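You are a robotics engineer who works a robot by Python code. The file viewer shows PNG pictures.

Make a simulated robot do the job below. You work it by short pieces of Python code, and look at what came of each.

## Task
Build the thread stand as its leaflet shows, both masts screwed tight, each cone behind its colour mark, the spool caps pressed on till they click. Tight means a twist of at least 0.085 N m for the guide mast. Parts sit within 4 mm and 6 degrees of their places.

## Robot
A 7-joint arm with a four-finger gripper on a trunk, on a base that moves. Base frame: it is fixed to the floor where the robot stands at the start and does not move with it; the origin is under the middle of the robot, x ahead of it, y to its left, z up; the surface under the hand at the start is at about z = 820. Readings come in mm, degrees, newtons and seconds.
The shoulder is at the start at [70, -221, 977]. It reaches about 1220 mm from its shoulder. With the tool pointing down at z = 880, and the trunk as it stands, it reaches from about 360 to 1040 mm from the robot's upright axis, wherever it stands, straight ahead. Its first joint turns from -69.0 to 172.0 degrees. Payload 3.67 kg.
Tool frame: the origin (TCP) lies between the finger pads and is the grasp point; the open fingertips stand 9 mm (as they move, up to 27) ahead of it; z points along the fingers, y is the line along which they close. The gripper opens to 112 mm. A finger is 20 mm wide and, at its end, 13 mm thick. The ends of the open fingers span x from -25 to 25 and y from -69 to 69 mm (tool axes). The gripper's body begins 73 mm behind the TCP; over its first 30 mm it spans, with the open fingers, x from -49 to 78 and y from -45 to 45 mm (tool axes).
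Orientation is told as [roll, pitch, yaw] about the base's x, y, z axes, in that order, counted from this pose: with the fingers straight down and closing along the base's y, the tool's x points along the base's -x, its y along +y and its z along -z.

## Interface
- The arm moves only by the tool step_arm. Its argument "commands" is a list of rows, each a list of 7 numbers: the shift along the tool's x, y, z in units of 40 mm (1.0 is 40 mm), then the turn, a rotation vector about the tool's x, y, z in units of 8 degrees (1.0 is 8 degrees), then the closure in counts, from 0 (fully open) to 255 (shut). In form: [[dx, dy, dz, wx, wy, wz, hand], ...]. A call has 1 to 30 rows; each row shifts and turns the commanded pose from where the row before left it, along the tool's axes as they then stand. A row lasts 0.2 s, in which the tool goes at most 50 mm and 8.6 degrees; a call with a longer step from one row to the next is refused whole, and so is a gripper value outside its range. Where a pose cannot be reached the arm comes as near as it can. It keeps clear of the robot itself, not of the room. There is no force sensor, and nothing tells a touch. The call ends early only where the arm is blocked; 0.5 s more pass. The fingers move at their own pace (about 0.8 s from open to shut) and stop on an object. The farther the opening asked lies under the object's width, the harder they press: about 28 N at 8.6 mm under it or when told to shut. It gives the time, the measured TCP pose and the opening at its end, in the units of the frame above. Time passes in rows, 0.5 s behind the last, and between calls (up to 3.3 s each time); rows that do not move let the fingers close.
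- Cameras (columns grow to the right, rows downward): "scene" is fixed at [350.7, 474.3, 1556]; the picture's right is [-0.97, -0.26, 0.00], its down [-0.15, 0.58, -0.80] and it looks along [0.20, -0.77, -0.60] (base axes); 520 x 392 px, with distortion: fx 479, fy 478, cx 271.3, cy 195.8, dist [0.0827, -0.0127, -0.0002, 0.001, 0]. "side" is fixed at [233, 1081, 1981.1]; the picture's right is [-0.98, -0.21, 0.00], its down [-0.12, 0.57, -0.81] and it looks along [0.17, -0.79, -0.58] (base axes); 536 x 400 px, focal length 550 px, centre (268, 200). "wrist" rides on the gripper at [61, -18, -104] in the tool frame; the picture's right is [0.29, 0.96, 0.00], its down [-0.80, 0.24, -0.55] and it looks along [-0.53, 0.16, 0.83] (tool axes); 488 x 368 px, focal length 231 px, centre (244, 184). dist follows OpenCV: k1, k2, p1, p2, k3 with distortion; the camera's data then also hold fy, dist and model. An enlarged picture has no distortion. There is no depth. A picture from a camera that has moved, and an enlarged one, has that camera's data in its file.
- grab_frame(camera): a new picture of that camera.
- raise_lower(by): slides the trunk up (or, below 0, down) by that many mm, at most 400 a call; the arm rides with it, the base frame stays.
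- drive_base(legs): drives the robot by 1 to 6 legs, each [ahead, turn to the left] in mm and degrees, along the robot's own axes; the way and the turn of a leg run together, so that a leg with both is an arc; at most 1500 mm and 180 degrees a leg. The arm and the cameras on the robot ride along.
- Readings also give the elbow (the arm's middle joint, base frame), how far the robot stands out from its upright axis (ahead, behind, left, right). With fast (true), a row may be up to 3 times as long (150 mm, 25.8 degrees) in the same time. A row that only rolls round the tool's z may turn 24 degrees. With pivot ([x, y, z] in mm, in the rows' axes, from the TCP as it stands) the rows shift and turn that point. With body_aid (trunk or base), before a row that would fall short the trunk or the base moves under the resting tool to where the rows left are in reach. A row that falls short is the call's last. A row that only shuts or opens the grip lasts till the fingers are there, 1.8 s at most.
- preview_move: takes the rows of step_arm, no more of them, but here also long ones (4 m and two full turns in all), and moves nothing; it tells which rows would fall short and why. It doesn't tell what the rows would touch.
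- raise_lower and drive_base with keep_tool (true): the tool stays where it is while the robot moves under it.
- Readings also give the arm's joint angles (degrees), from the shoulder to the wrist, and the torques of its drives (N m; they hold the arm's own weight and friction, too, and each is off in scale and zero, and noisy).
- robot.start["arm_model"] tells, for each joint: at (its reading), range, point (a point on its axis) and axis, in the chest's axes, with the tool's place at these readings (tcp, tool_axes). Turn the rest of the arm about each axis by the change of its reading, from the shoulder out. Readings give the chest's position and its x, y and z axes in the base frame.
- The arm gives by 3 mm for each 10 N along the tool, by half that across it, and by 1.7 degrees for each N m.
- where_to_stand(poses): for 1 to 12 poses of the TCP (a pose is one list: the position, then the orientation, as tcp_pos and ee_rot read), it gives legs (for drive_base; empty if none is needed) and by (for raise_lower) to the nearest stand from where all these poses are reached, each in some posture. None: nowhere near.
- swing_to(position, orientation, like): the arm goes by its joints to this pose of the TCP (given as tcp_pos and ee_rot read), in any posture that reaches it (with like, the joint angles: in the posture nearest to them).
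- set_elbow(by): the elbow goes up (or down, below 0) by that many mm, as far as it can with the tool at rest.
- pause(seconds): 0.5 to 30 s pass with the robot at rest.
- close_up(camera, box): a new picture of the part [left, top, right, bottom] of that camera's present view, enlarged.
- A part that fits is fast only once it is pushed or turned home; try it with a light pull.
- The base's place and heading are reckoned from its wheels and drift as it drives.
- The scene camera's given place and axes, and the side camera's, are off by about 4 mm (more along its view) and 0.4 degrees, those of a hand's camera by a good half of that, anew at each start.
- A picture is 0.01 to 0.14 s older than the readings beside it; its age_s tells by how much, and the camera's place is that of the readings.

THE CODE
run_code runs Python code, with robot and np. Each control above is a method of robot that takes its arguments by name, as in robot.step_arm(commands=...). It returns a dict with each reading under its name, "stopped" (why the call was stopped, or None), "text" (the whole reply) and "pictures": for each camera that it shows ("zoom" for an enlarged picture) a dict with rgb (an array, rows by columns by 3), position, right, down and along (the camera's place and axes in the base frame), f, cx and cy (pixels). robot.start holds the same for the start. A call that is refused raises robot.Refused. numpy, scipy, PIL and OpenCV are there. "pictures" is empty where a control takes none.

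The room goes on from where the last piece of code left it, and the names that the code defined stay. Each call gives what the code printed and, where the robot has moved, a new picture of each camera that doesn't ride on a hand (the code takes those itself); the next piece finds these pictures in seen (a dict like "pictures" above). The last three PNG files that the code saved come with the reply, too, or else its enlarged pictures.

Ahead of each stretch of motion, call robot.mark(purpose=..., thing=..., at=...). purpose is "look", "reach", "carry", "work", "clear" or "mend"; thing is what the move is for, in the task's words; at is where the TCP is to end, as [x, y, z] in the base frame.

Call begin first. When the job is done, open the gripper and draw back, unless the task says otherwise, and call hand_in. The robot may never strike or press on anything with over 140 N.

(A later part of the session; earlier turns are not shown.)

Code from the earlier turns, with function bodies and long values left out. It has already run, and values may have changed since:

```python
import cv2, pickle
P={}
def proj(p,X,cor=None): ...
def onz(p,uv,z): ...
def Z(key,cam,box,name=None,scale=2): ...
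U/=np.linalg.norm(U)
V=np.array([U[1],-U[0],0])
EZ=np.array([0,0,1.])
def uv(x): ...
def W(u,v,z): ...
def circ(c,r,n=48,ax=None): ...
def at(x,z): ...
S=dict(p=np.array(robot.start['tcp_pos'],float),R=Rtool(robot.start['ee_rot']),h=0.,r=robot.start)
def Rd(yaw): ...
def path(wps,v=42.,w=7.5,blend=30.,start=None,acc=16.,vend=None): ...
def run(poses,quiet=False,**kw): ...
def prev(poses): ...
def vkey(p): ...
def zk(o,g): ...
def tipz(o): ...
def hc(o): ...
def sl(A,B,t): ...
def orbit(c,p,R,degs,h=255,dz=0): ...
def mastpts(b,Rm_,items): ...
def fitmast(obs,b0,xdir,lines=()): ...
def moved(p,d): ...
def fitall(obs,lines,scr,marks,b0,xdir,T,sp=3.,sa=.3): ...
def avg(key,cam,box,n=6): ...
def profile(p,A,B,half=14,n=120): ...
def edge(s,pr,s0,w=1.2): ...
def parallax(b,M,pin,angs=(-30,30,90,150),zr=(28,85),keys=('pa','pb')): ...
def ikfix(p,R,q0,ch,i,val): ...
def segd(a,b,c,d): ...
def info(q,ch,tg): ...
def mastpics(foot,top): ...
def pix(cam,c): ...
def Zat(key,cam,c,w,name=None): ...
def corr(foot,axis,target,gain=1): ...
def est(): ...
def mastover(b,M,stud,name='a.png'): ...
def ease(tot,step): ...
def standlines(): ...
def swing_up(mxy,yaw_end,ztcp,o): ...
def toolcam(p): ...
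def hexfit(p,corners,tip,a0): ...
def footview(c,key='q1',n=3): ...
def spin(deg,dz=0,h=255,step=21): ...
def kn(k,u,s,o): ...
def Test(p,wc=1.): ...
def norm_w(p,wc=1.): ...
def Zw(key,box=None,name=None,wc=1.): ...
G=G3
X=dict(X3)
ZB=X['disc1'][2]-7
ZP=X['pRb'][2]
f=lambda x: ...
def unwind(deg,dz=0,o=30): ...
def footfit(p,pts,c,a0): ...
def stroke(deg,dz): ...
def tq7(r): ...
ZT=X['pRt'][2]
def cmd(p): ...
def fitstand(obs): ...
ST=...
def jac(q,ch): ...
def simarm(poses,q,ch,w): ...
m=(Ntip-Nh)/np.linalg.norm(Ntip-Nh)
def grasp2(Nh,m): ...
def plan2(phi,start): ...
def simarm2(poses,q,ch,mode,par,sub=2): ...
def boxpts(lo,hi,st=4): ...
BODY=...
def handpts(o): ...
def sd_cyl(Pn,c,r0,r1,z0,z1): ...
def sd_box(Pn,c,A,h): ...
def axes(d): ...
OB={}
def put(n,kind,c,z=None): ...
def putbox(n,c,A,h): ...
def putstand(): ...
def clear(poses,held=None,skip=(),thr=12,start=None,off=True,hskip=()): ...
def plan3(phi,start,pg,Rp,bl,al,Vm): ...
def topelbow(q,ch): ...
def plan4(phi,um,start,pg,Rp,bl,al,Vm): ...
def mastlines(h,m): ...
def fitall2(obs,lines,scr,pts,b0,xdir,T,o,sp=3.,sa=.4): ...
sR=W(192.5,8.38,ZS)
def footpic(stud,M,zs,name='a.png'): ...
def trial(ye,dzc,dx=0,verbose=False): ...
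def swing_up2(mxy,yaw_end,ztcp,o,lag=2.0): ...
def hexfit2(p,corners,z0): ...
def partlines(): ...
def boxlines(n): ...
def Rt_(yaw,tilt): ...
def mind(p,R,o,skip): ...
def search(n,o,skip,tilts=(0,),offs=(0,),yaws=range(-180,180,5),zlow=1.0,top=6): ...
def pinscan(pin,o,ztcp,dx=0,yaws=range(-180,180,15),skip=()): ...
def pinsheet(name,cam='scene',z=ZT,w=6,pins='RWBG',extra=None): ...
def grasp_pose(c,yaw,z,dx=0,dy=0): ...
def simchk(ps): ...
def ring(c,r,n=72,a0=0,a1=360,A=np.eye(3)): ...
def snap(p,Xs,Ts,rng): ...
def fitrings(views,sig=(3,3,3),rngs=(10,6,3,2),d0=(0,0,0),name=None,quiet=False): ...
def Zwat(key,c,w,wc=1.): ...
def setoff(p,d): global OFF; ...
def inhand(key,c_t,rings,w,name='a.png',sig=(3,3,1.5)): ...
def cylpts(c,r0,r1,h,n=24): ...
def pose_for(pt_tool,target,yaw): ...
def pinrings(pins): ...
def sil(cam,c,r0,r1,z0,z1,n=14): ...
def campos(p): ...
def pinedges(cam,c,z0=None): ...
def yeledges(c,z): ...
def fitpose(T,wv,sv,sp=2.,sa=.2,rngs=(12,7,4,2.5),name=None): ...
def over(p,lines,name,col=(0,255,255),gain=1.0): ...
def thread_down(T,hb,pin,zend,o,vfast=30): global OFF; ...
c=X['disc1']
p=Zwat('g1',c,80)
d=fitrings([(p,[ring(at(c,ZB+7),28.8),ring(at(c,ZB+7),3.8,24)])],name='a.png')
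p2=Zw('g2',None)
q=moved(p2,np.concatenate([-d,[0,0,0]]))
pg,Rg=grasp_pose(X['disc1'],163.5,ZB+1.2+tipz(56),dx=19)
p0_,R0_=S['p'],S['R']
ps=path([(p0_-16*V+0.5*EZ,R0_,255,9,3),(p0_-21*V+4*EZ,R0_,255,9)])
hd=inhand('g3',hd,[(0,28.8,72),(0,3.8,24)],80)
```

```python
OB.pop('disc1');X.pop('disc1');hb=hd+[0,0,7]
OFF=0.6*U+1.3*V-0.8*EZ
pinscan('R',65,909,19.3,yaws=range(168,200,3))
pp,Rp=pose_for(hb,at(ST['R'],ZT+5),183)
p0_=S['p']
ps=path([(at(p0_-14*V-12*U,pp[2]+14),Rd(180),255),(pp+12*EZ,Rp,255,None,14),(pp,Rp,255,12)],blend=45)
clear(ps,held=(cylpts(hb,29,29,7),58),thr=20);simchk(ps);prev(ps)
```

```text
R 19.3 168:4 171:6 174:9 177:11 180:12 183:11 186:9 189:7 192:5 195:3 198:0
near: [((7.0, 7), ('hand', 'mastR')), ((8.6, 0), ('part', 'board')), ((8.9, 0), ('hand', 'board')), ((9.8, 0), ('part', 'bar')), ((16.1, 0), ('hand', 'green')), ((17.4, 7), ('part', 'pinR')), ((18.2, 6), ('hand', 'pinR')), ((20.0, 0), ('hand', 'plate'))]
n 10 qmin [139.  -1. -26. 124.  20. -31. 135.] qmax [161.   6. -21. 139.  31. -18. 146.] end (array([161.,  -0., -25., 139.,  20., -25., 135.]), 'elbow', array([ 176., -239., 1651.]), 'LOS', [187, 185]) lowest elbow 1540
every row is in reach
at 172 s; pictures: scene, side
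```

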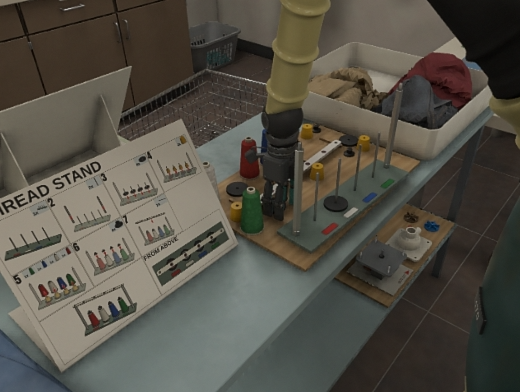

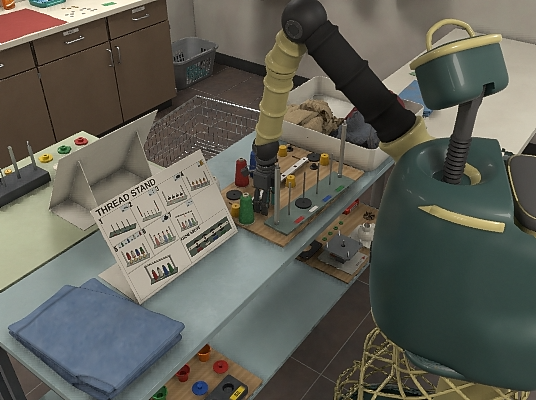

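```python
pp,Rp=pose_for(hb,at(ST['R'],ZT+5),180)
ps=path([(at(p0_-18*V-26*U,pp[2]+14),Rd(178),255),(pp+12*EZ-9*U,Rp,255,None,14),(pp,Rp,255,12)],blend=45)
clear(ps,held=(cylpts(hb,29,29,7),58),thr=20)
robot.mark(purpose='carry',thing='second disc onto the red pin',at=list(pp))
r=run(ps)
def wcam(p): return p['T'][0]+p['T'][1]@np.array([61,-18,-104])
p=Zw('g4',None,None)
over(p,[circ(at(ST[c],ZP),3) for c in 'RWBG']+[at(ST[c],ZT) for c in 'RWBG']+[circ(at(ST['W'],ZP+7),29)],'b.png',gain=1.2)
hd=inhand('g3',hd,[(0,28.8,72),(0,3.8,24)],80,name=None)
ps5=Zat('g5','scene',at(ST['R'],ZT+8),26)
pa=Zwat('la',at(X['yC'],ZB+35),42);pb=Zwat('lb',at(ST['W'],ZP+40),55);pc=Zwat('lc',at(sR,ZP+60),55)
cam=wcam(pa)
T=fitpose(pa['T'],[(pa,yeledges(X['yC'],ZB)),(pb,sil(cam,ST['W'],3,3,ZP+10,ZP+70))],[(ps5,[ring(hd,28.8),ring(hd,3.8,24),ring(hd+[0,0,7],28.9)])],name='a.png')
hb=hd+[0,0,7];print('hole - pin',uv(T[0]+T[1]@hb)-uv(at(ST['R'],ZT)),'true-cmd',uv(T[0])-uv(S['p']))
```

```text
near: [((8.7, 0), ('part', 'board')), ((9.0, 0), ('hand', 'board')), ((9.9, 0), ('part', 'bar')), ((14.9, 9), ('hand', 'mastR')), ((16.4, 0), ('hand', 'green')), ((17.1, 6), ('hand', 'pinR')), ((17.4, 7), ('part', 'pinR')), ((19.8, 0), ('hand', 'plate'))]
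t 174.5 uvz [ 117.89  -14.49 1005.1 ] rpy [0.0, 0.2, -180.0] open 58.1 err [-1.36 -0.15 -2.92] aerr [ 0.  -0.2  0. ] 
 q [160.2, -0.3, -24.5, 139.0, 20.6, -24.2, 138.0] tq [28.59, -7.56, -1.66, -9.46, -0.05, -0.03, 0.24] chest z 1172.7 stop None
in hand [19.36 -0.15 18.06]
pose shift uvz [-0.02  0.08  0.13] rot [-0.23  0.37  0.43] [(28, 51), (5, 6), (53, 66)]
hole - pin [-1.23 -0.41  3.66] true-cmd [-0.67  0.94 -2.03]
at 174 s; pictures: scene, side, b.png, a.png
```

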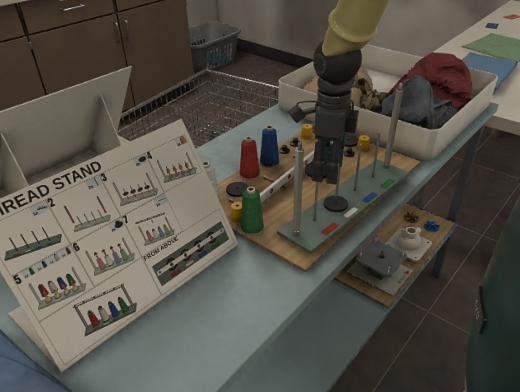

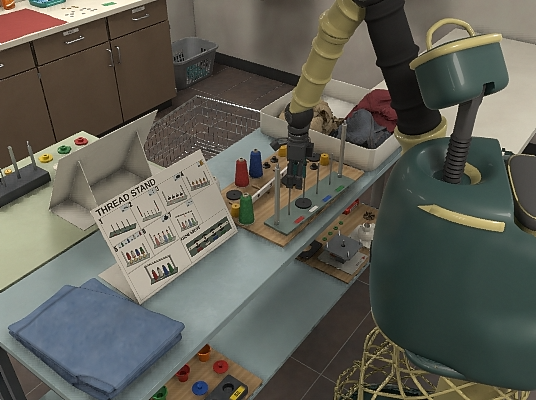

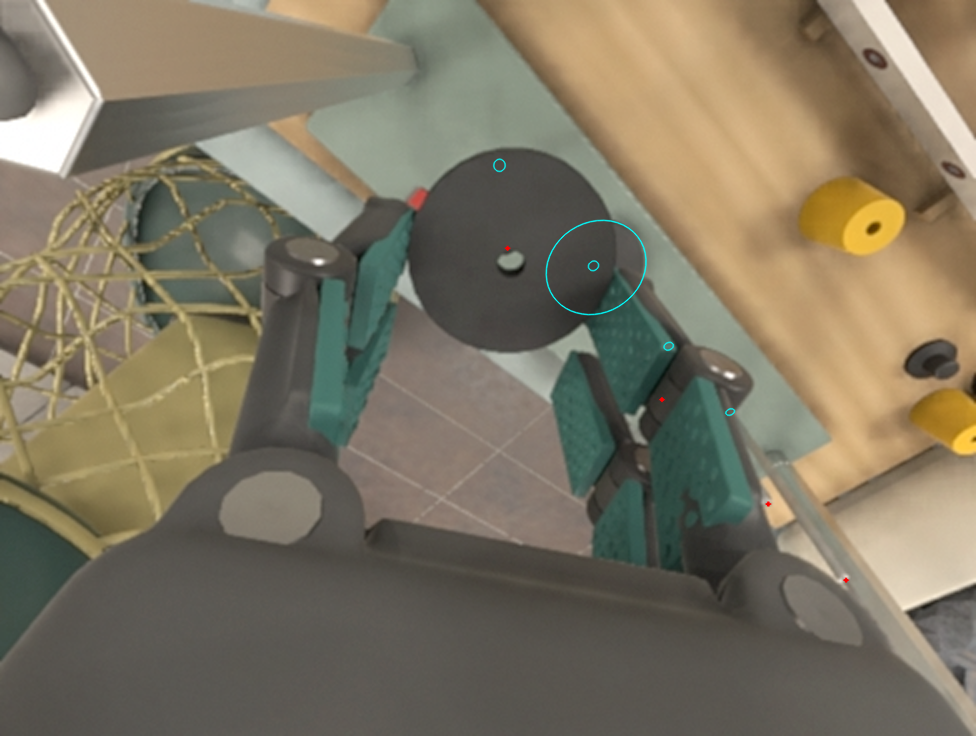

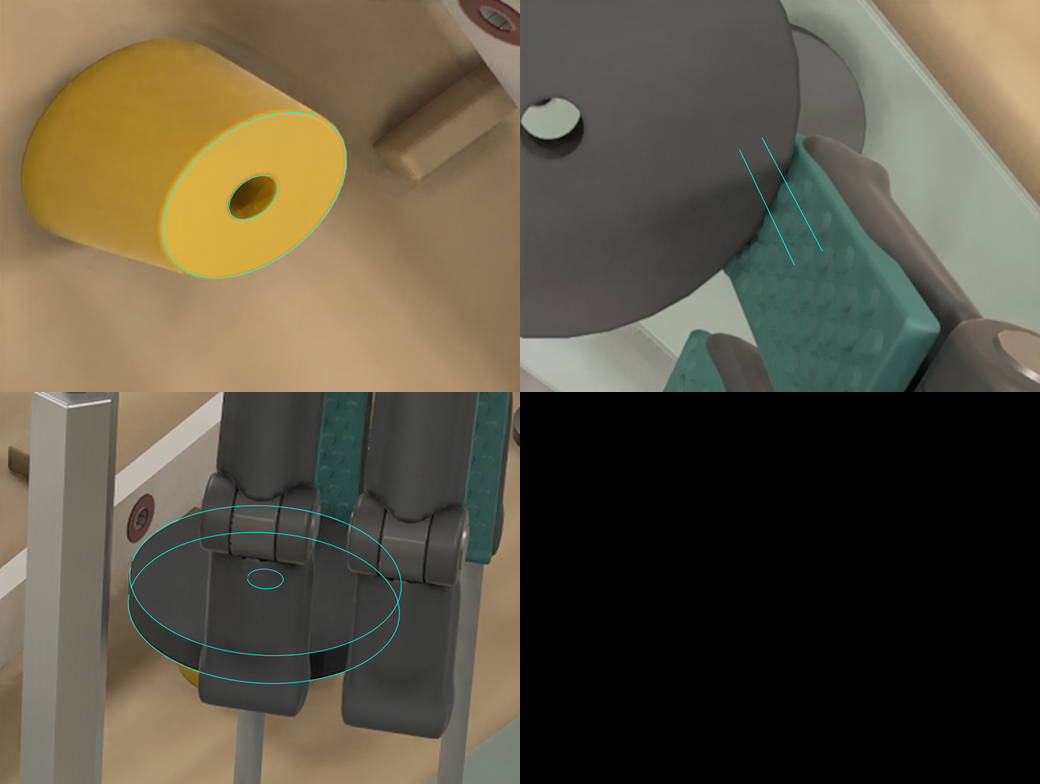

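```python
p=Z('b1','scene',[215,125,335,230]);over(p,partlines(),'a.png',gain=1.4)
p=Z('b2','side',[215,140,325,235]);over(p,partlines(),'b.png',gain=1.4)
p=Zw('b3',[380,0,488,140],'c.png')
```

```text
at 174 s; pictures: a.png, b.png, c.png
```

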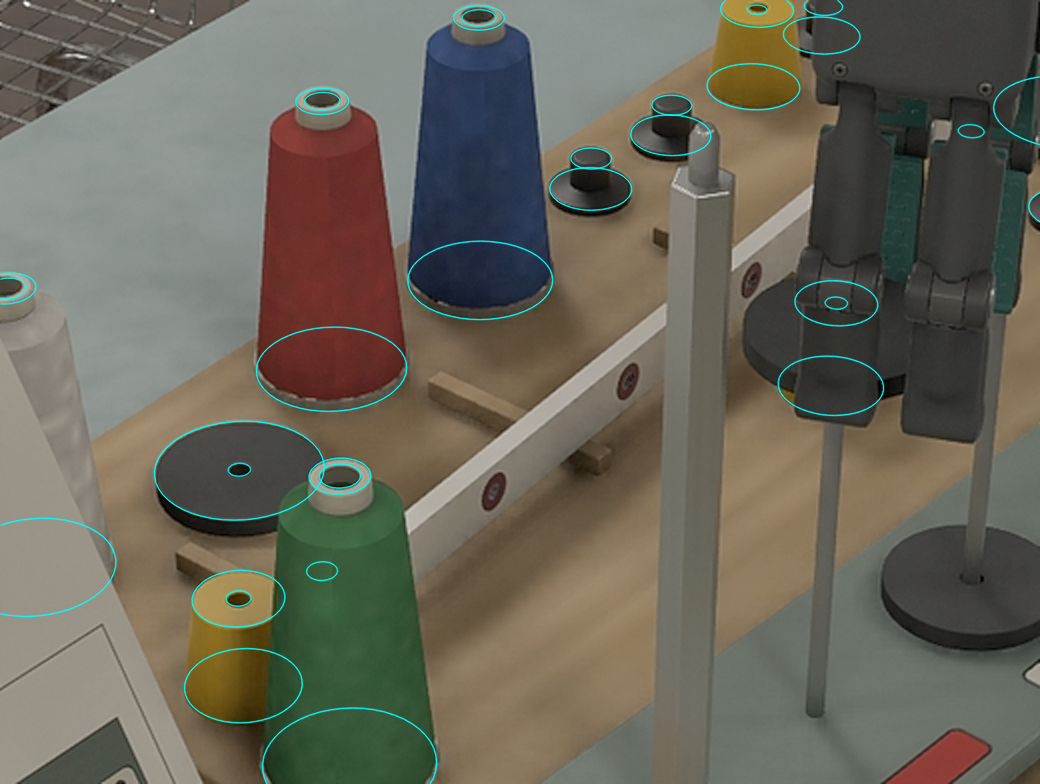

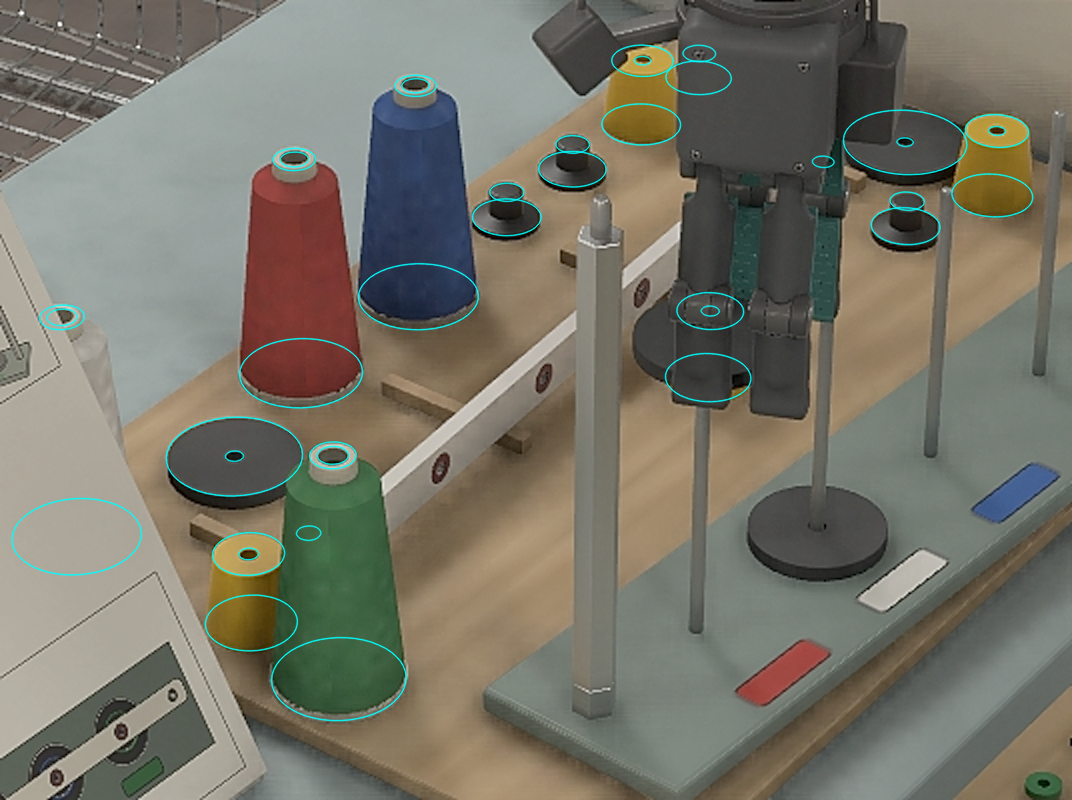

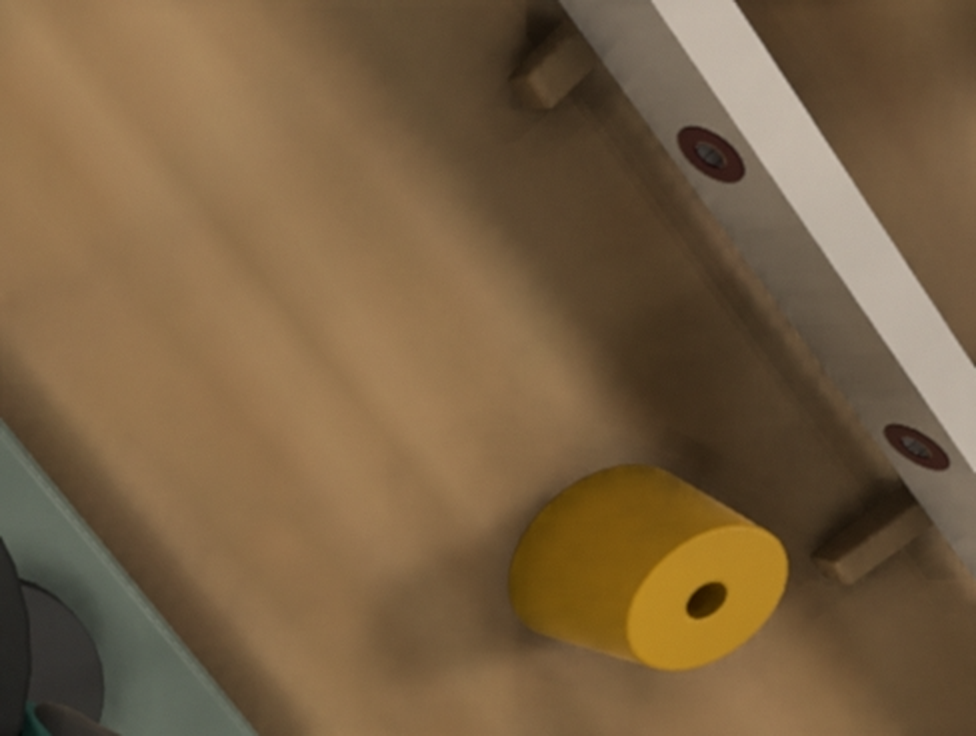

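```python
pb=Zwat('lb',at(ST['G'],ZT-10),42);pc=Zwat('lc',at(X['yB'],ZB+20),42);pd=Zwat('ld',at(ST['W'],ZP+7),42)
T=fitpose(pa['T'],[(pa,yeledges(X['yC'],ZB)),(pb,pinedges(cam,'G',ZT-25)+pinedges(cam,'B',ZT-6)[2:]),(pc,sil(cam,X['yB'],18.75,14.5,ZB+1,ZB+34))],[(ps5,[ring(hd,28.8),ring(hd,3.8,24),ring(hd+[0,0,7],28.9)])],name='a.png',sa=.12)
hb=hd+[0,0,7];print('hole - pin',uv(T[0]+T[1]@hb)-uv(at(ST['R'],ZT)),'true-cmd',uv(T[0])-uv(S['p']))
```

```text
pose shift uvz [-0.37  0.21 -0.36] rot [-0.14 -0.13 -0.02] [(25, 48), (47, 48), (12, 15), (45, 70)]
hole - pin [-1.59 -0.03  3.34] true-cmd [-1.02  1.07 -2.52]
at 174 s; pictures: a.png
```

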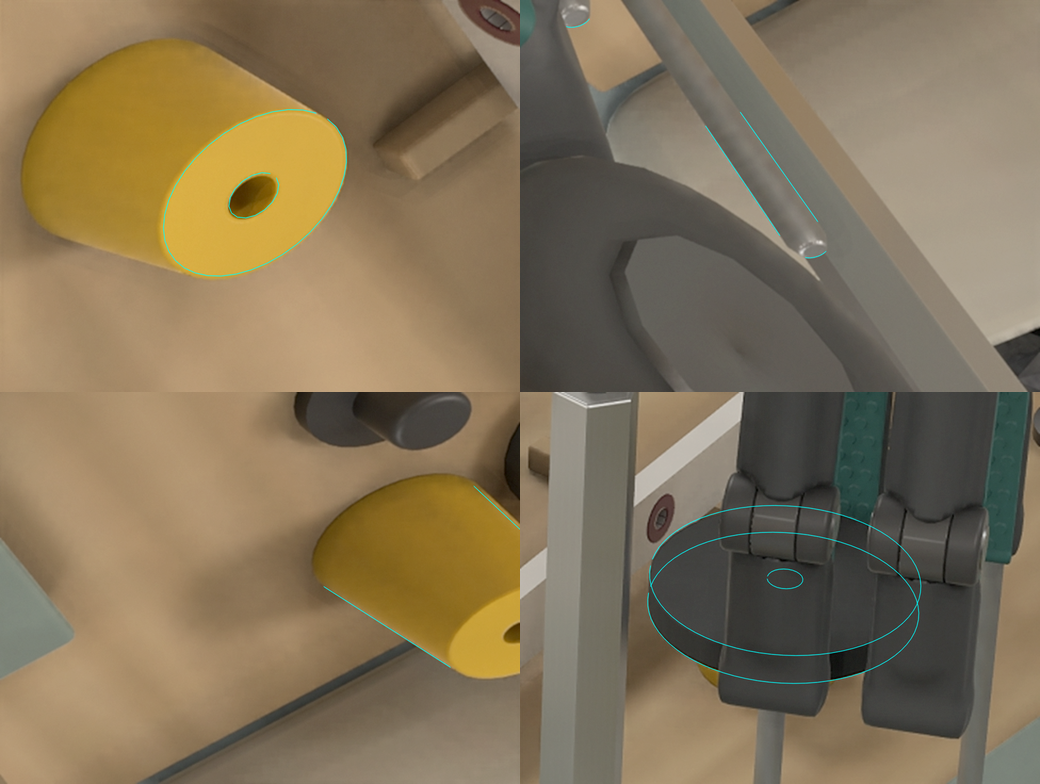

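```python
ps=thread_down((T[0]+0.2*U,T[1]),hb,'R',909.5,65)
clear(ps,held=(cylpts(hb,29,29,7),65),thr=14,hskip=['pinR']);simchk(ps)
pv=prev(ps);assert 'every row' in pv['text']
robot.mark(purpose='carry',thing='second disc onto the red pin',at=list(ps[-1][0]))
r=run(ps)
put('dR','disc',ST['R'],ZP)
p=Zat('g5','scene',at(ST['R'],ZP+30),45);over(p,[circ(at(ST['R'],ZP+7),29)],'a.png',gain=1.4)
p=Zat('b2','scene',W(-170,160,850),30,'b.png');p=Zat('b1','scene',W(110,190,850),40,'c.png')
```

```text
near: [((5.2, 7), ('hand', 'pinR')), ((12.4, 3), ('hand', 'mastR')), ((13.6, 4), ('hand', 'pinW'))]
n 8 qmin [150.  -0. -24. 139.  21. -24. 137.] qmax [160.   8. -20. 139.  22. -11. 138.] end (array([150.,   8., -20., 139.,  22., -11., 137.]), 'elbow', array([ 148., -134., 1599.]), 'LOS', [177, 179]) lowest elbow 1599
every row is in reach
t 176.3 uvz [121.91 -12.34 910.9 ] rpy [0.1, -0.1, 179.7] open 64.8 err [ 1.27  1.97 -1.12] aerr [-0.1  0.1 -0.3] 
 q [149.3, 7.0, -20.5, 139.0, 24.1, -10.9, 135.5] tq [33.76, -9.16, -1.0, -5.39, -0.11, 0.05, 0.22] chest z 1172.6 stop None
at 176 s; pictures: scene, side, a.png, b.png, c.png
```

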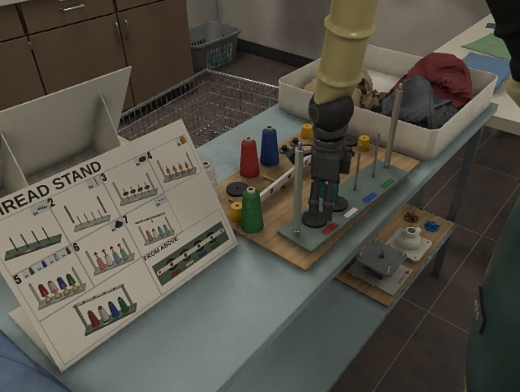

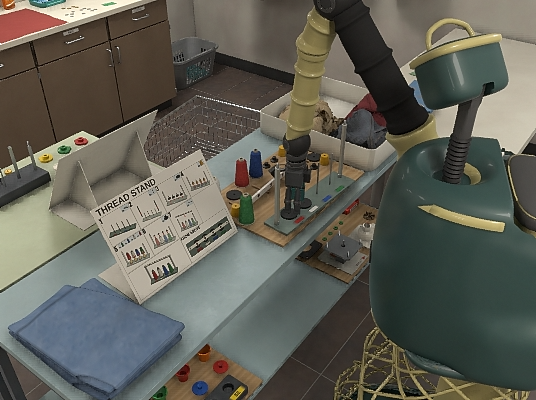

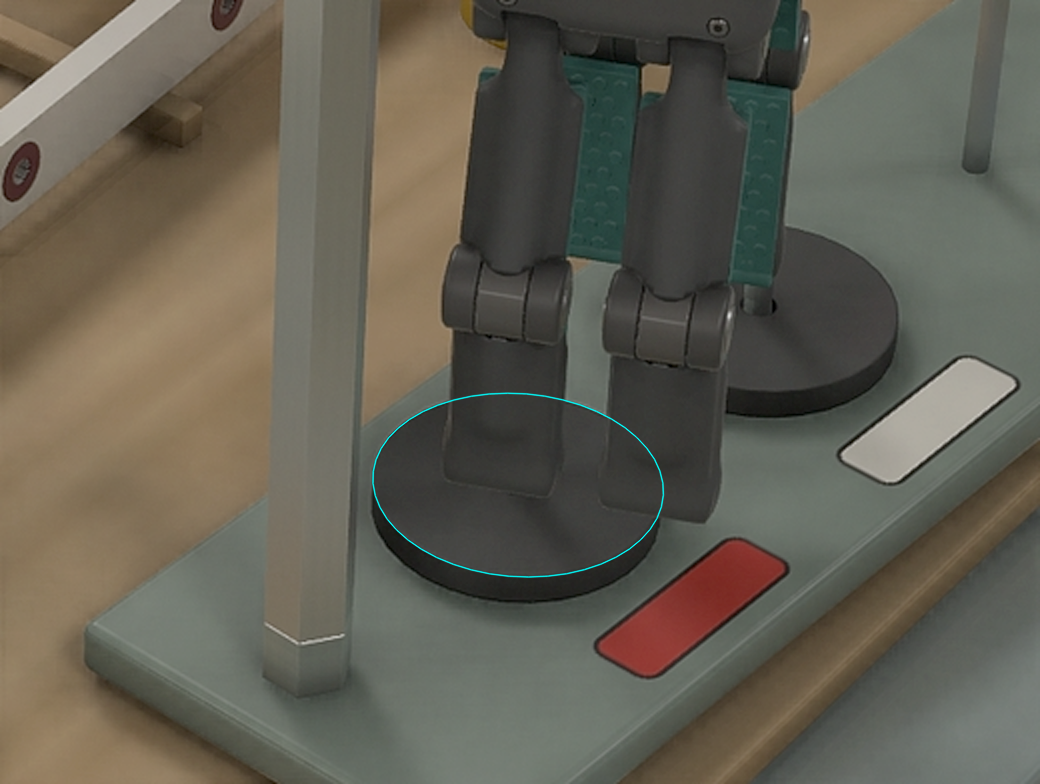

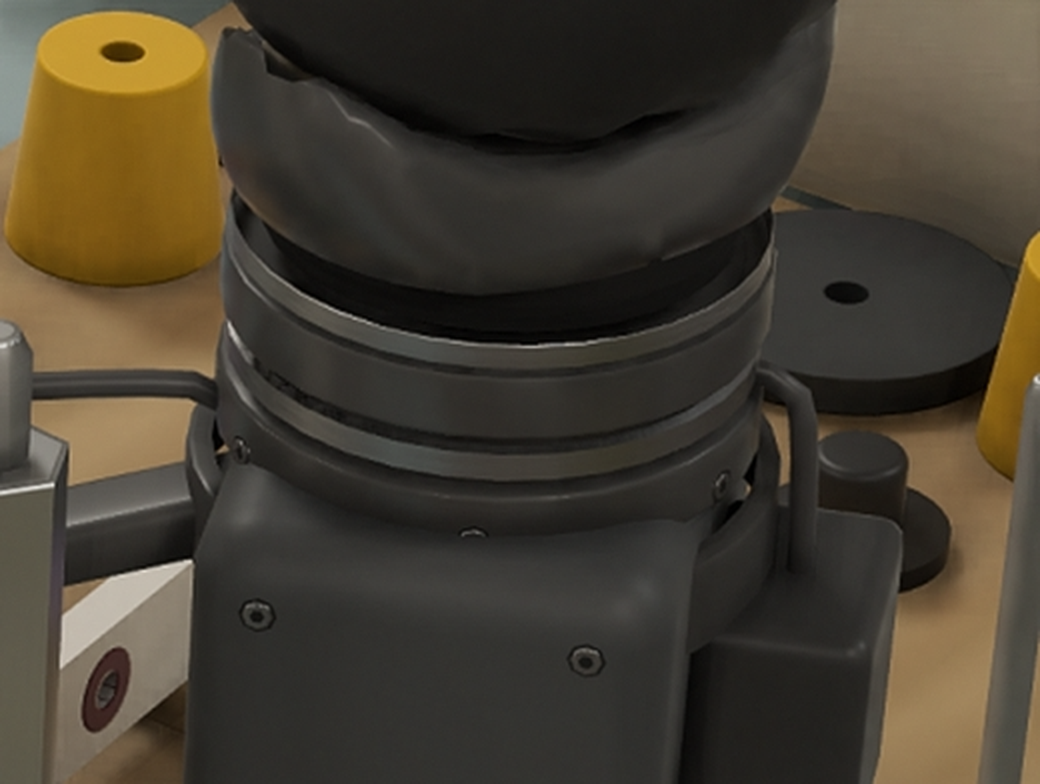

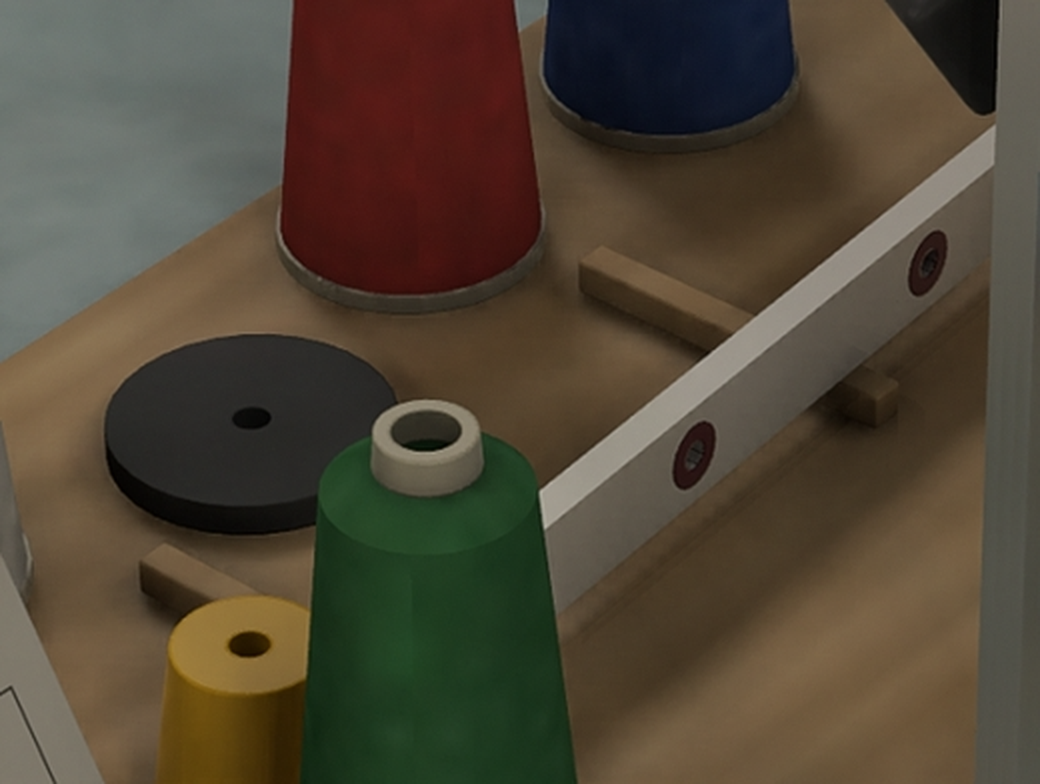

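```python
e1=onz(P['b1'],(694,456),850.4);e2=onz(P['b1'],(928,263),850.4);print(uv(e1),uv(e2),np.linalg.norm(e1-e2))
db=(e1-e2)/np.linalg.norm(e1-e2);A=axes(db);nv=A[:,1]*np.sign(A[:,1]@V)
cb=e1-120*db+4*nv;putbox('bar',cb,A,[197,4,11]);print(uv(cb-197*db),uv(cb+197*db))
X.pop('bh1');X.pop('bh2')
search('disc3',65,[],offs=(0,),yaws=range(180,300,5));search('disc3',65,[],offs=(-10,10),yaws=range(180,300,5))
search('disc3',65,[],offs=(0,),yaws=range(40,180,5))
```

```text
[106.06 150.19 850.4 ] [ 25.89 155.   850.4 ] 80.30893759038955
[-210.14  173.17  850.4 ] [183.16 149.57 850.4 ]
disc3 [((11.4, 'red'), 260, 0, 0), ((11.4, 'red'), 265, 0, 0), ((10.7, 'red'), 255, 0, 0), ((9.6, 'white'), 270, 0, 0), ((9.5, 'red'), 250, 0, 0), ((7.7, 'red'), 245, 0, 0)]
disc3 [((10.4, 'white'), 255, 0, -10), ((9.4, 'rest183'), 250, 0, -10), ((7.1, 'white'), 260, 0, -10), ((6.3, 'rest183'), 245, 0, -10), ((3.3, 'white'), 265, 0, -10), ((3.0, 'red'), 230, 0, 10)]
disc3 [((11.8, 'red'), 60, 0, 0), ((11.8, 'red'), 85, 0, 0), ((11.1, 'white'), 65, 0, 0), ((10.3, 'white'), 80, 0, 0), ((9.6, 'white'), 70, 0, 0), ((9.6, 'white'), 90, 0, 0)]
at 176 s; pictures: none, as the robot has not moved
```

```python
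OFF=0.0*U+1.3*V-1.8*EZ
pg,Rg=grasp_pose(X['disc3'],262,ZB+1.6+tipz(56),dx=0)
p0_,R0_=S['p'],S['R']
ps=path([(p0_+R0_[:,0]*85+16*EZ,R0_,hc(65),30),(at(W(128,170,0),945),Rd(235),hc(65)),(pg+66*EZ,Rg,hc(65)),(pg+16*EZ,Rg,hc(65),22,0)],blend=30)
clear(ps,thr=16);simchk(ps);prev(ps)
```

```text
near: [((-6.4, 2), ('hand', 'mastR')), ((6.5, 0), ('hand', 'pinR')), ((12.5, 17), ('hand', 'disc3')), ((14.3, 0), ('hand', 'pinW'))]
n 18 qmin [136.   3. -20. 104. -13. -33.  88.] qmax [149.  20. -11. 138.  25. -12. 138.] end (array([136.,  20., -11., 104., -13., -29.,  88.]), 'elbow', array([  82.,  -25., 1499.]), 'LOS', [183, 183]) lowest elbow 1499
every row is in reach
at 176 s; pictures: scene, side
```

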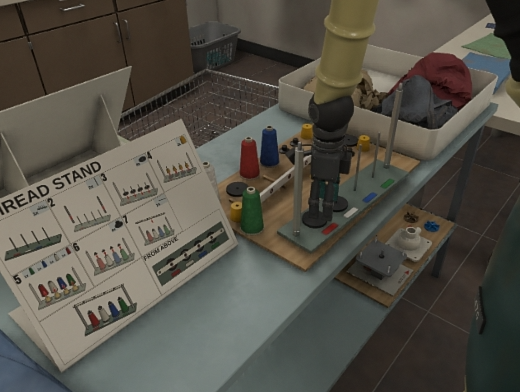

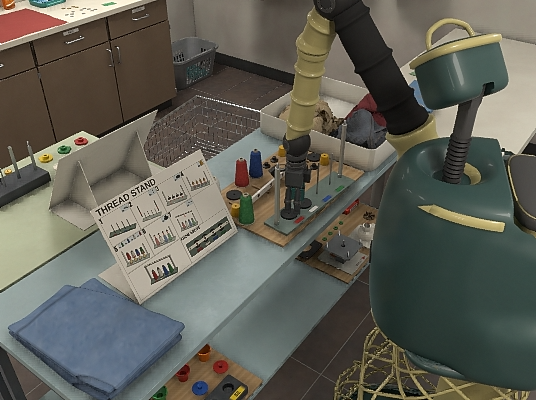

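```python
_clear=clear
def clear(poses,held=None,skip=(),thr=12,start=None,hskip=(),sub=4):
    st=start or (S['p'],S['R'],S['h']);seq=[st]+list(poses);res={}
    for i,(a_,b_) in enumerate(zip(seq[:-1],seq[1:])):
        for t in np.arange(1,sub+1)/sub:
            p=a_[0]+(b_[0]-a_[0])*t+OFF;R=sl(a_[1],b_[1],t);h=a_[2]+(b_[2]-a_[2])*t
            o=112*(1-h/255) if held is None else held[1]
            for nm,pts,sk in [('hand',handpts(o),skip)]+([('part',held[0],tuple(skip)+tuple(hskip))] if held is not None else []):
                Pn=p+pts@R.T
                for n,f in OB.items():
                    if n in sk: continue
                    d=f(Pn).min()
                    if d<res.get((nm,n),(thr,))[0]: res[(nm,n)]=(round(float(d),1),i)
    print('near:',' '.join('%s-%s:%.1f@%d'%(k[0][0],k[1],v[0],v[1]) for v,k in sorted([(v,k) for k,v in res.items()])))
    return min([v[0] for k,v in res.items() if k[1]!='board']+[thr])
ps=path([(p0_+V*85-4*U+18*EZ,Rd(183),hc(65),30),(at(W(128,170,0),948),Rd(238),hc(65)),(pg+66*EZ,Rg,hc(65)),(pg+16*EZ,Rg,hc(65),22,0)],blend=30)
m=clear(ps,thr=16);assert m>5
robot.mark(purpose='reach',thing='third disc',at=list(pg))
r=run(ps)
c=X['disc3'];p=Zwat('g1',c,80)
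d=fitrings([(p,[ring(at(c,ZB+7),28.8),ring(at(c,ZB+7),3.8,24)])],name='a.png');setoff(p,d)
```

```text
near: h-pinR:0.8@2 h-mastR:3.5@1 h-pinW:9.0@1 h-disc3:12.5@17
Traceback (most recent call last):
  File "code139", line 17, in <module>
    m=clear(ps,thr=16);assert m>5
                              ^^^
AssertionError
at 176 s; pictures: none, as the robot has not moved
```

```python
ps=path([(p0_+104*EZ-2*U,Rd(180),hc(65),None,28),(at(W(122,85,0),1016),Rd(200),hc(65)),(pg+100*EZ,Rg,hc(65),None,45),(pg+16*EZ,Rg,hc(65),30,0)],blend=30)
m=clear(ps,thr=16);simchk(ps);assert m>5
robot.mark(purpose='reach',thing='third disc',at=list(pg))
r=run(ps)
c=X['disc3'];p=Zwat('g1',c,80)
d=fitrings([(p,[ring(at(c,ZB+7),28.8),ring(at(c,ZB+7),3.8,24)])],name='a.png');setoff(p,d)
```

```text
near: h-mastR:3.8@4 h-pinR:8.2@0 h-disc3:12.5@18 h-pinW:13.5@2
n 19 qmin [136.  -1. -25. 104. -13. -35.  88.] qmax [160.  20. -11. 139.  24. -12. 136.] end (array([136.,  20., -11., 104., -13., -29.,  88.]), 'elbow', array([  82.,  -25., 1499.]), 'LOS', [183, 183]) lowest elbow 1499
Traceback (most recent call last):
  File "code140", line 2, in <module>
    m=clear(ps,thr=16);simchk(ps);assert m>5
                                         ^^^
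AssertionError
at 176 s; pictures: none, as the robot has not moved
```

```python
ps=path([(p0_+106*EZ-6*U,Rd(180),hc(65),None,24),(at(W(88,75,0),1018),Rd(198),hc(65),None,40),(pg+100*EZ,Rg,hc(65),None,45),(pg+16*EZ,Rg,hc(65),30,0)],blend=30)
m=clear(ps,thr=16);simchk(ps);assert m>6
robot.mark(purpose='reach',thing='third disc',at=list(pg))
r=run(ps)
c=X['disc3'];p=Zwat('g1',c,80)
d=fitrings([(p,[ring(at(c,ZB+7),28.8),ring(at(c,ZB+7),3.8,24)])],name='a.png');setoff(p,d)
```

```text
near: h-pinR:8.2@0 h-pinW:11.8@2 h-mastR:12.0@0 h-disc3:12.5@18
n 19 qmin [136.  -1. -27. 104. -14. -35.  88.] qmax [160.  20. -11. 139.  24. -12. 136.] end (array([136.,  20., -11., 104., -14., -29.,  88.]), 'elbow', array([  82.,  -25., 1499.]), 'LOS', [183, 183]) lowest elbow 1499
t 180.5 uvz [138.91 236.06 874.2 ] rpy [-0.2, 0.1, -98.5] open 64.8 err [ 1.04  1.01 -1.6 ] aerr [ 0.13  0.18 -0.5 ] 
 q [136.1, 20.3, -10.7, 104.3, -13.7, -29.6, 88.6] tq [46.36, -14.95, 2.9, -10.53, -0.01, 0.04, 0.25] chest z 1172.6 stop None
shift uvz [-0.28 -0.24  0.57] inliers 86 of 96
OFF uvz [ 0.73  1.11 -2.09]
at 180 s; pictures: scene, side, a.png
```

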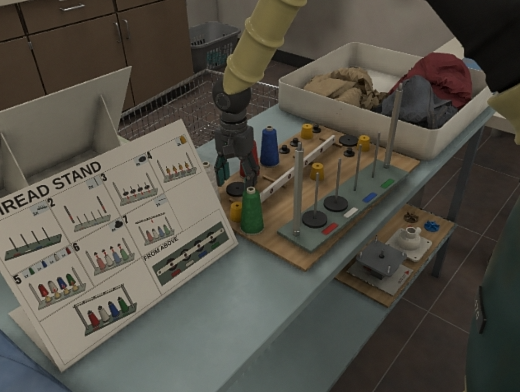

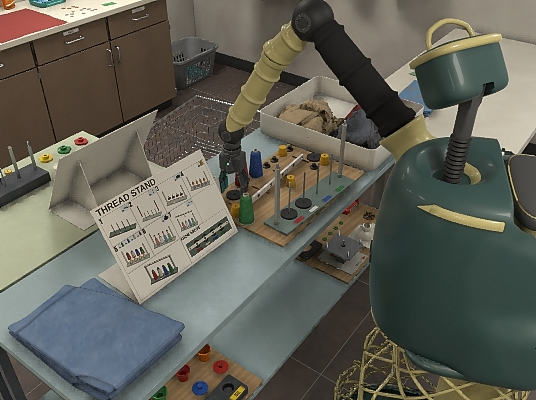

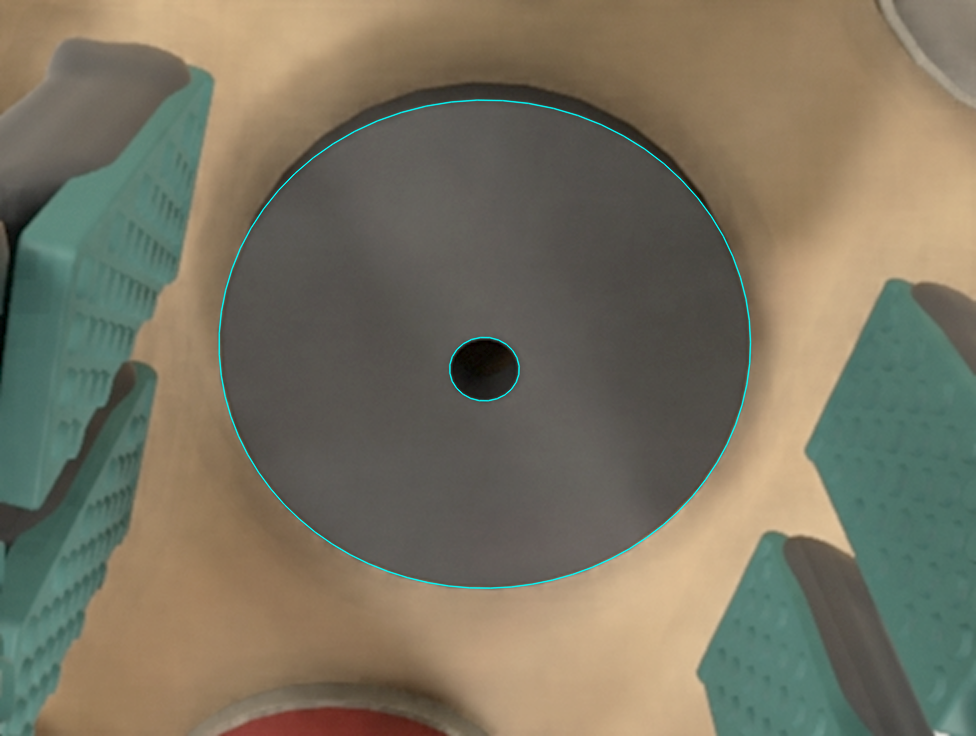

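```python
def handmask(p,o,held=None):
    q=toolcam(p);m=np.zeros((736,976),np.uint8);H=handpts(o)[:-len(BODY)];n=len(H)//4
    for i in range(4):
        F=H[i*n:(i+1)*n];k=zk(o,G)
        for sel in (F[:,2]>k-9,(F[:,2]<k+9)&(F[:,2]>-72)):
            cv2.fillConvexPoly(m,cv2.convexHull(np.clip(proj(q,F[sel]),-3000,3000).astype(np.int32)),1)
    cv2.fillPoly(m,[np.array([(0,640),(130,520),(230,445),(360,460),(380,515),(700,560),(790,545),(880,620),(976,710),(976,736),(0,736)])],1)
    if held is not None: cv2.fillConvexPoly(m,cv2.convexHull(np.clip(proj(q,held),-3000,3000).astype(np.int32)),1)
    return cv2.dilate(m,np.ones((13,13),np.uint8))
PLACED={'R':['disc'],'W':['disc'],'B':[],'G':[]}
def landmarks(cam):
    L={}
    for c in 'RWBG':
        top=PLACED[c][-1] if PLACED[c] else None
        if top in(None,'disc','yel'): L['pin'+c]=pinedges(cam,c,ZT-40)
        elif top=='cone': L['neck'+c]=[ring(at(ST[c],ZCONE),8.8,36)]
        else: L['cap'+c]=[ring(at(ST[c],ZCONE+4),15.6,40)]
    for k,v in X.items():
        if k in('disc3','disc4'): L[k]=[ring(at(v,ZB+7),28.8,40),ring(at(v,ZB+7),3.8,16)]
        if k in('yA','yB','yC','yD'): L[k]=yeledges(v,ZB)
        if k in('red','blue','green','white'): L[k]=[ring(at(v,ZB+110),8.8,32),ring(at(v,ZB+110),6,24)]
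    for c in('sR','sG'): L['tip'+c]=sil(cam,ST[c],4,4,1066,1077,8)
    return L
def visible(p,o,held,nmax=3):
    m=handmask(p,o,held);cam=wcam(p);out=[]
    for k,rs in landmarks(cam).items():
        keep=[]
        for Xs,Ts in rs:
            front=(Xs-cam)@np.array(p['along'])>25;q=proj(p,Xs);ins=front&(q[:,0]>14)&(q[:,0]<962)&(q[:,1]>14)&(q[:,1]<722)
            qi=np.clip(q,0,[975,735]).astype(int);ok=ins&(m[qi[:,1],qi[:,0]]==0)
            if ok.sum()>=5: keep.append((Xs[ok],Ts[ok]))
        if sum(len(a) for a,b in keep)>=0.6*sum(len(a) for a,b in rs):
            c=np.concatenate([a for a,b in keep]);out.append((np.linalg.norm(c.mean(0)-cam),k,keep,c))
    out.sort(key=lambda a:a[0]);views=[]
    for dist,k,keep,c in out[:nmax]:
        q=proj(p,c)/2;lo,hi=q.min(0),q.max(0);w=max(42,(hi[0]-lo[0])/2+8,((hi[1]-lo[1])/2+8)/.754);x,y=(lo+hi)/2;x=np.clip(x,w,488-w);y=np.clip(y,w*.754,368-w*.754)
        views.append((Zw('l'+k,[round(x-w),round(y-w*.754),round(x+w),round(y+w*.754)]),keep))
    print('landmarks',[o_[1] for o_ in out[:nmax]]);return views
def lineup(pin,hb,held,o,rings,w=26,name='a.png',zc=8,nmax=3):
    p=Zw('g4',None);wv=visible(p,o,held,nmax);s5=Zat('g5','scene',at(ST[pin],ZT+zc),w)
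    T=fitpose(p['T'],wv,[(s5,rings)],name=name,sa=.13)
    print('hole - pin',np.round(uv(T[0]+T[1]@hb)-uv(at(ST[pin],ZT)),2),'true-cmd',np.round(uv(T[0])-uv(S['p']),2));return T
pg,Rg=grasp_pose(X['disc3'],262,ZB+1.5+tipz(56),dx=0)
robot.mark(purpose='reach',thing='third disc',at=list(pg))
r=run(path([(pg,Rg,hc(65),8)])+[(pg,Rg,255)])
hd=inhand('g3',np.array([0,0,19.]),[(0,28.8,72),(0,3.8,24)],80,name='b.png');assert 54<r['opening']<59
OB.pop('disc3');X.pop('disc3');hb=hd+[0,0,7]
OFF=0.6*U+1.3*V-1.5*EZ
pp,Rp=pose_for(hb,at(ST['B'],ZT+5),252);p0_=S['p']
ps=path([(p0_+70*EZ-6*V,Rg,255,30),(W(95,165,pp[2]+12),Rg,255),(pp+13*EZ,Rp,255,None,14),(pp,Rp,255,12)],blend=45)
m=clear(ps,held=(cylpts(hb,29,29,7),56),thr=16);simchk(ps);assert m>4.5
robot.mark(purpose='carry',thing='third disc onto the blue pin',at=list(pp))
r=run(ps)
hd=inhand('g3',hd,[(0,28.8,72),(0,3.8,24)],80,name=None);hb=hd+[0,0,7]
T=lineup('B',hb,cylpts(hb,29,29,7),56,[ring(hd,28.8),ring(hd,3.8,24),ring(hd+[0,0,7],28.9)])
```

```text
t 182.5 uvz [138.28 236.12 858.8 ] rpy [0.1, 0.1, -98.0] open 56.6 err [ 1.14  0.88 -1.2 ] aerr [ 0.09 -0.11 -0.  ] 
 q [134.8, 21.0, -10.1, 104.1, -15.0, -28.1, 89.2] tq [46.0, -15.4, 3.48, -10.43, 0.01, -0.11, 0.25] chest z 1171.5 stop None
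in hand [-0.64 -0.41 18.79]
near: p-board:3.6@0 h-board:4.3@0 h-red:11.9@0
n 14 qmin [136.  16. -38. 105. -19. -36.  79.] qmax [170.  21. -10. 135. -13. -26.  89.] end (array([169.,  17., -38., 135., -13., -26.,  79.]), 'elbow', array([  -3., -246., 1648.]), 'LOS', [194, 190]) lowest elbow 1494
t 185.7 uvz [ -31.75   -4.83 1008.5 ] rpy [-0.1, 0.2, -108.0] open 56.6 err [ 0.03  1.88 -0.98] aerr [0.22 0.03 0.  ] 
 q [169.0, 17.7, -38.0, 135.3, -15.7, -25.9, 81.3] tq [22.07, -23.15, 2.69, -9.61, -0.04, 0.09, 0.26] chest z 1171.6 stop None
in hand [-0.8  -0.39 19.12]
landmarks ['pinW', 'pinG', 'yB']
pose shift uvz [-0.24 -0.35  0.15] rot [ 0.14 -0.    0.02] [(36, 36), (29, 29), (33, 51), (92, 107)]
hole - pin [-0.14 -0.2   4.38] true-cmd [ 0.51  1.11 -1.78]
at 186 s; pictures: scene, side, b.png, a.png
```

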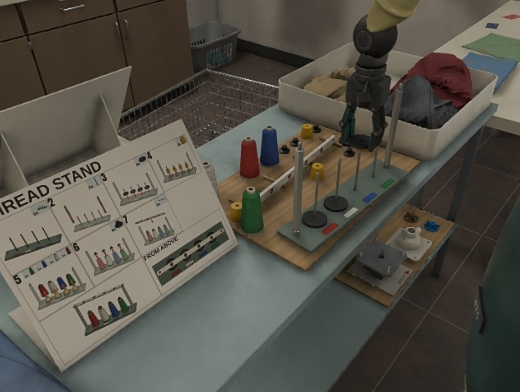

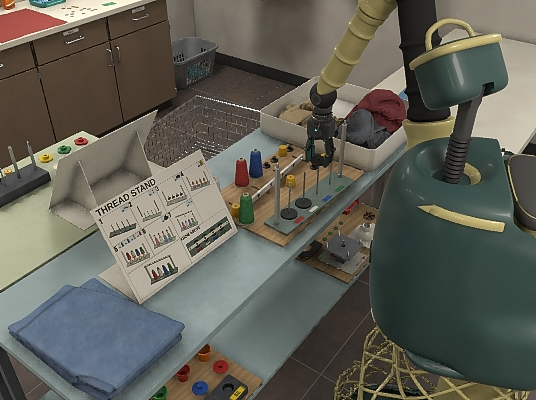

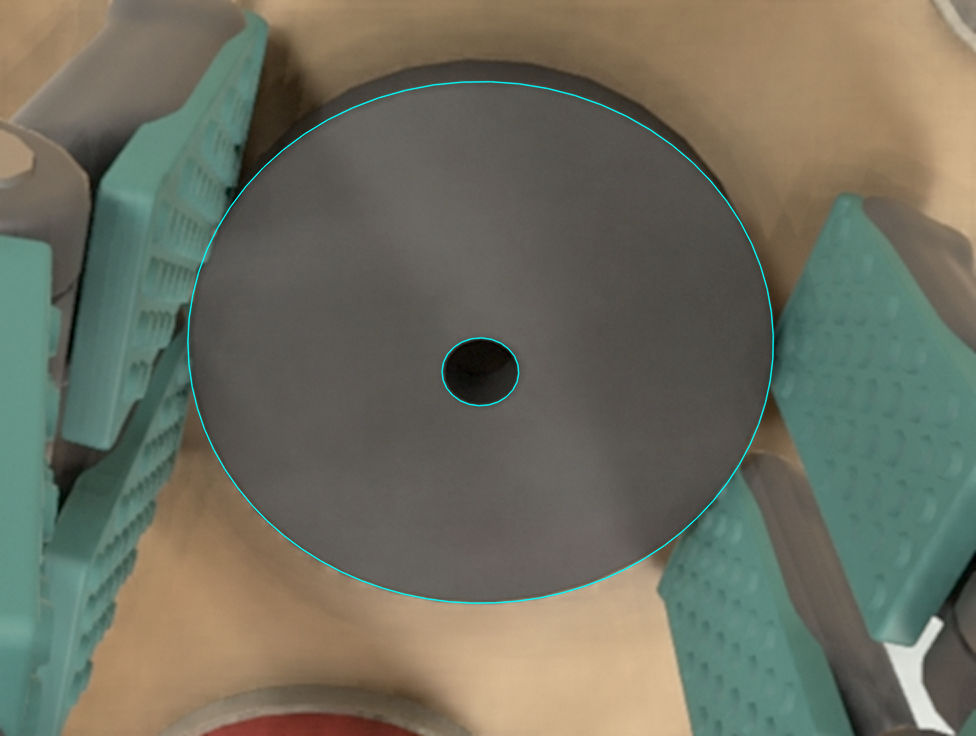

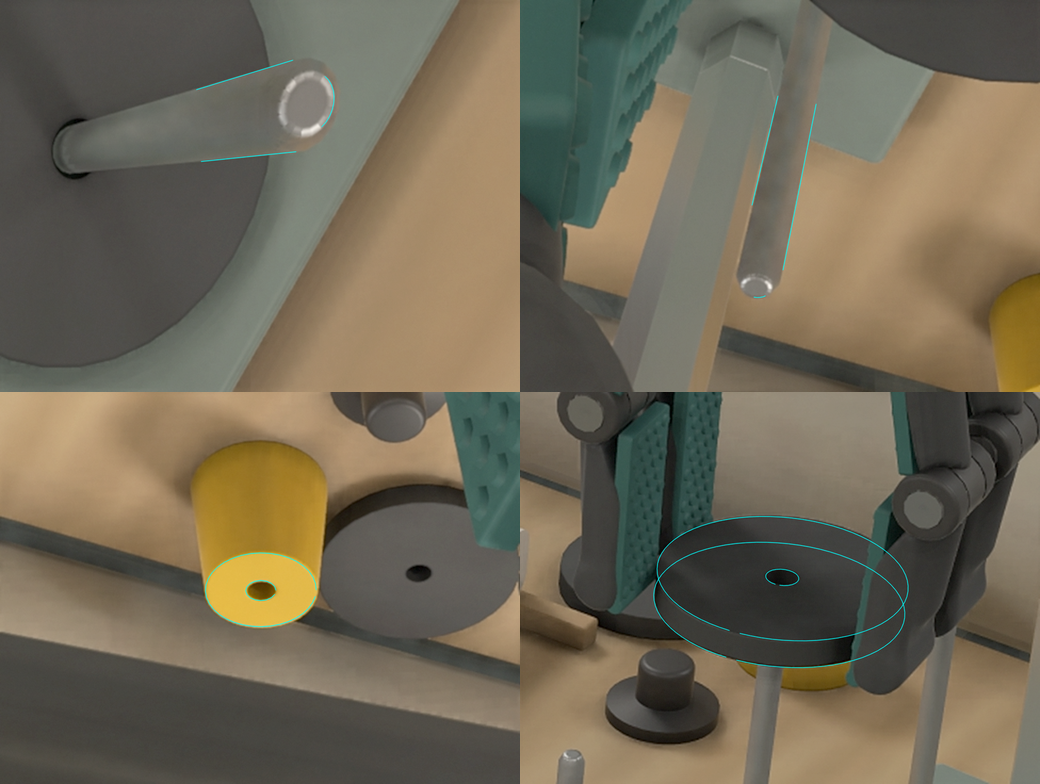

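```python
ps=thread_down(T,hb,'B',909.5,65)
m=clear(ps,held=(cylpts(hb,29,29,7),65),thr=14,hskip=['pinB']);simchk(ps)
pv=prev(ps);assert 'every row' in pv['text'] and m>4
robot.mark(purpose='carry',thing='third disc onto the blue pin',at=list(ps[-1][0]))
r=run(ps)
put('dB','disc',ST['B'],ZP);PLACED['B'].append('disc')
p=Zat('g5','scene',at(ST['B'],ZP+30),45);over(p,[circ(at(ST['B'],ZP+7),29)],'a.png',gain=1.4)
p=Zat('b2','side',W(-215,150,850),30);over(p,partlines()+boxlines('bar')+boxlines('rest-208'),'b.png',gain=1.4)
```

```text
near: h-pinB:5.1@6
n 8 qmin [157.  18. -38. 135. -17. -26.  81.] qmax [169.  23. -36. 136. -16. -13.  82.] end (array([157.,  23., -36., 136., -17., -13.,  82.]), 'elbow', array([ -17., -148., 1593.]), 'LOS', [186, 184]) lowest elbow 1593
every row is in reach
t 187.6 uvz [-29.95  -5.96 911.9 ] rpy [-0.2, 0.2, -108.0] open 64.5 err [1.69 0.54 0.62] aerr [0.25 0.13 0.  ] 
 q [156.8, 23.1, -36.1, 135.4, -15.1, -13.0, 80.8] tq [27.04, -23.87, 1.02, -6.15, -0.14, 0.14, 0.26] chest z 1171.7 stop None
at 188 s; pictures: scene, side, a.png, b.png
```

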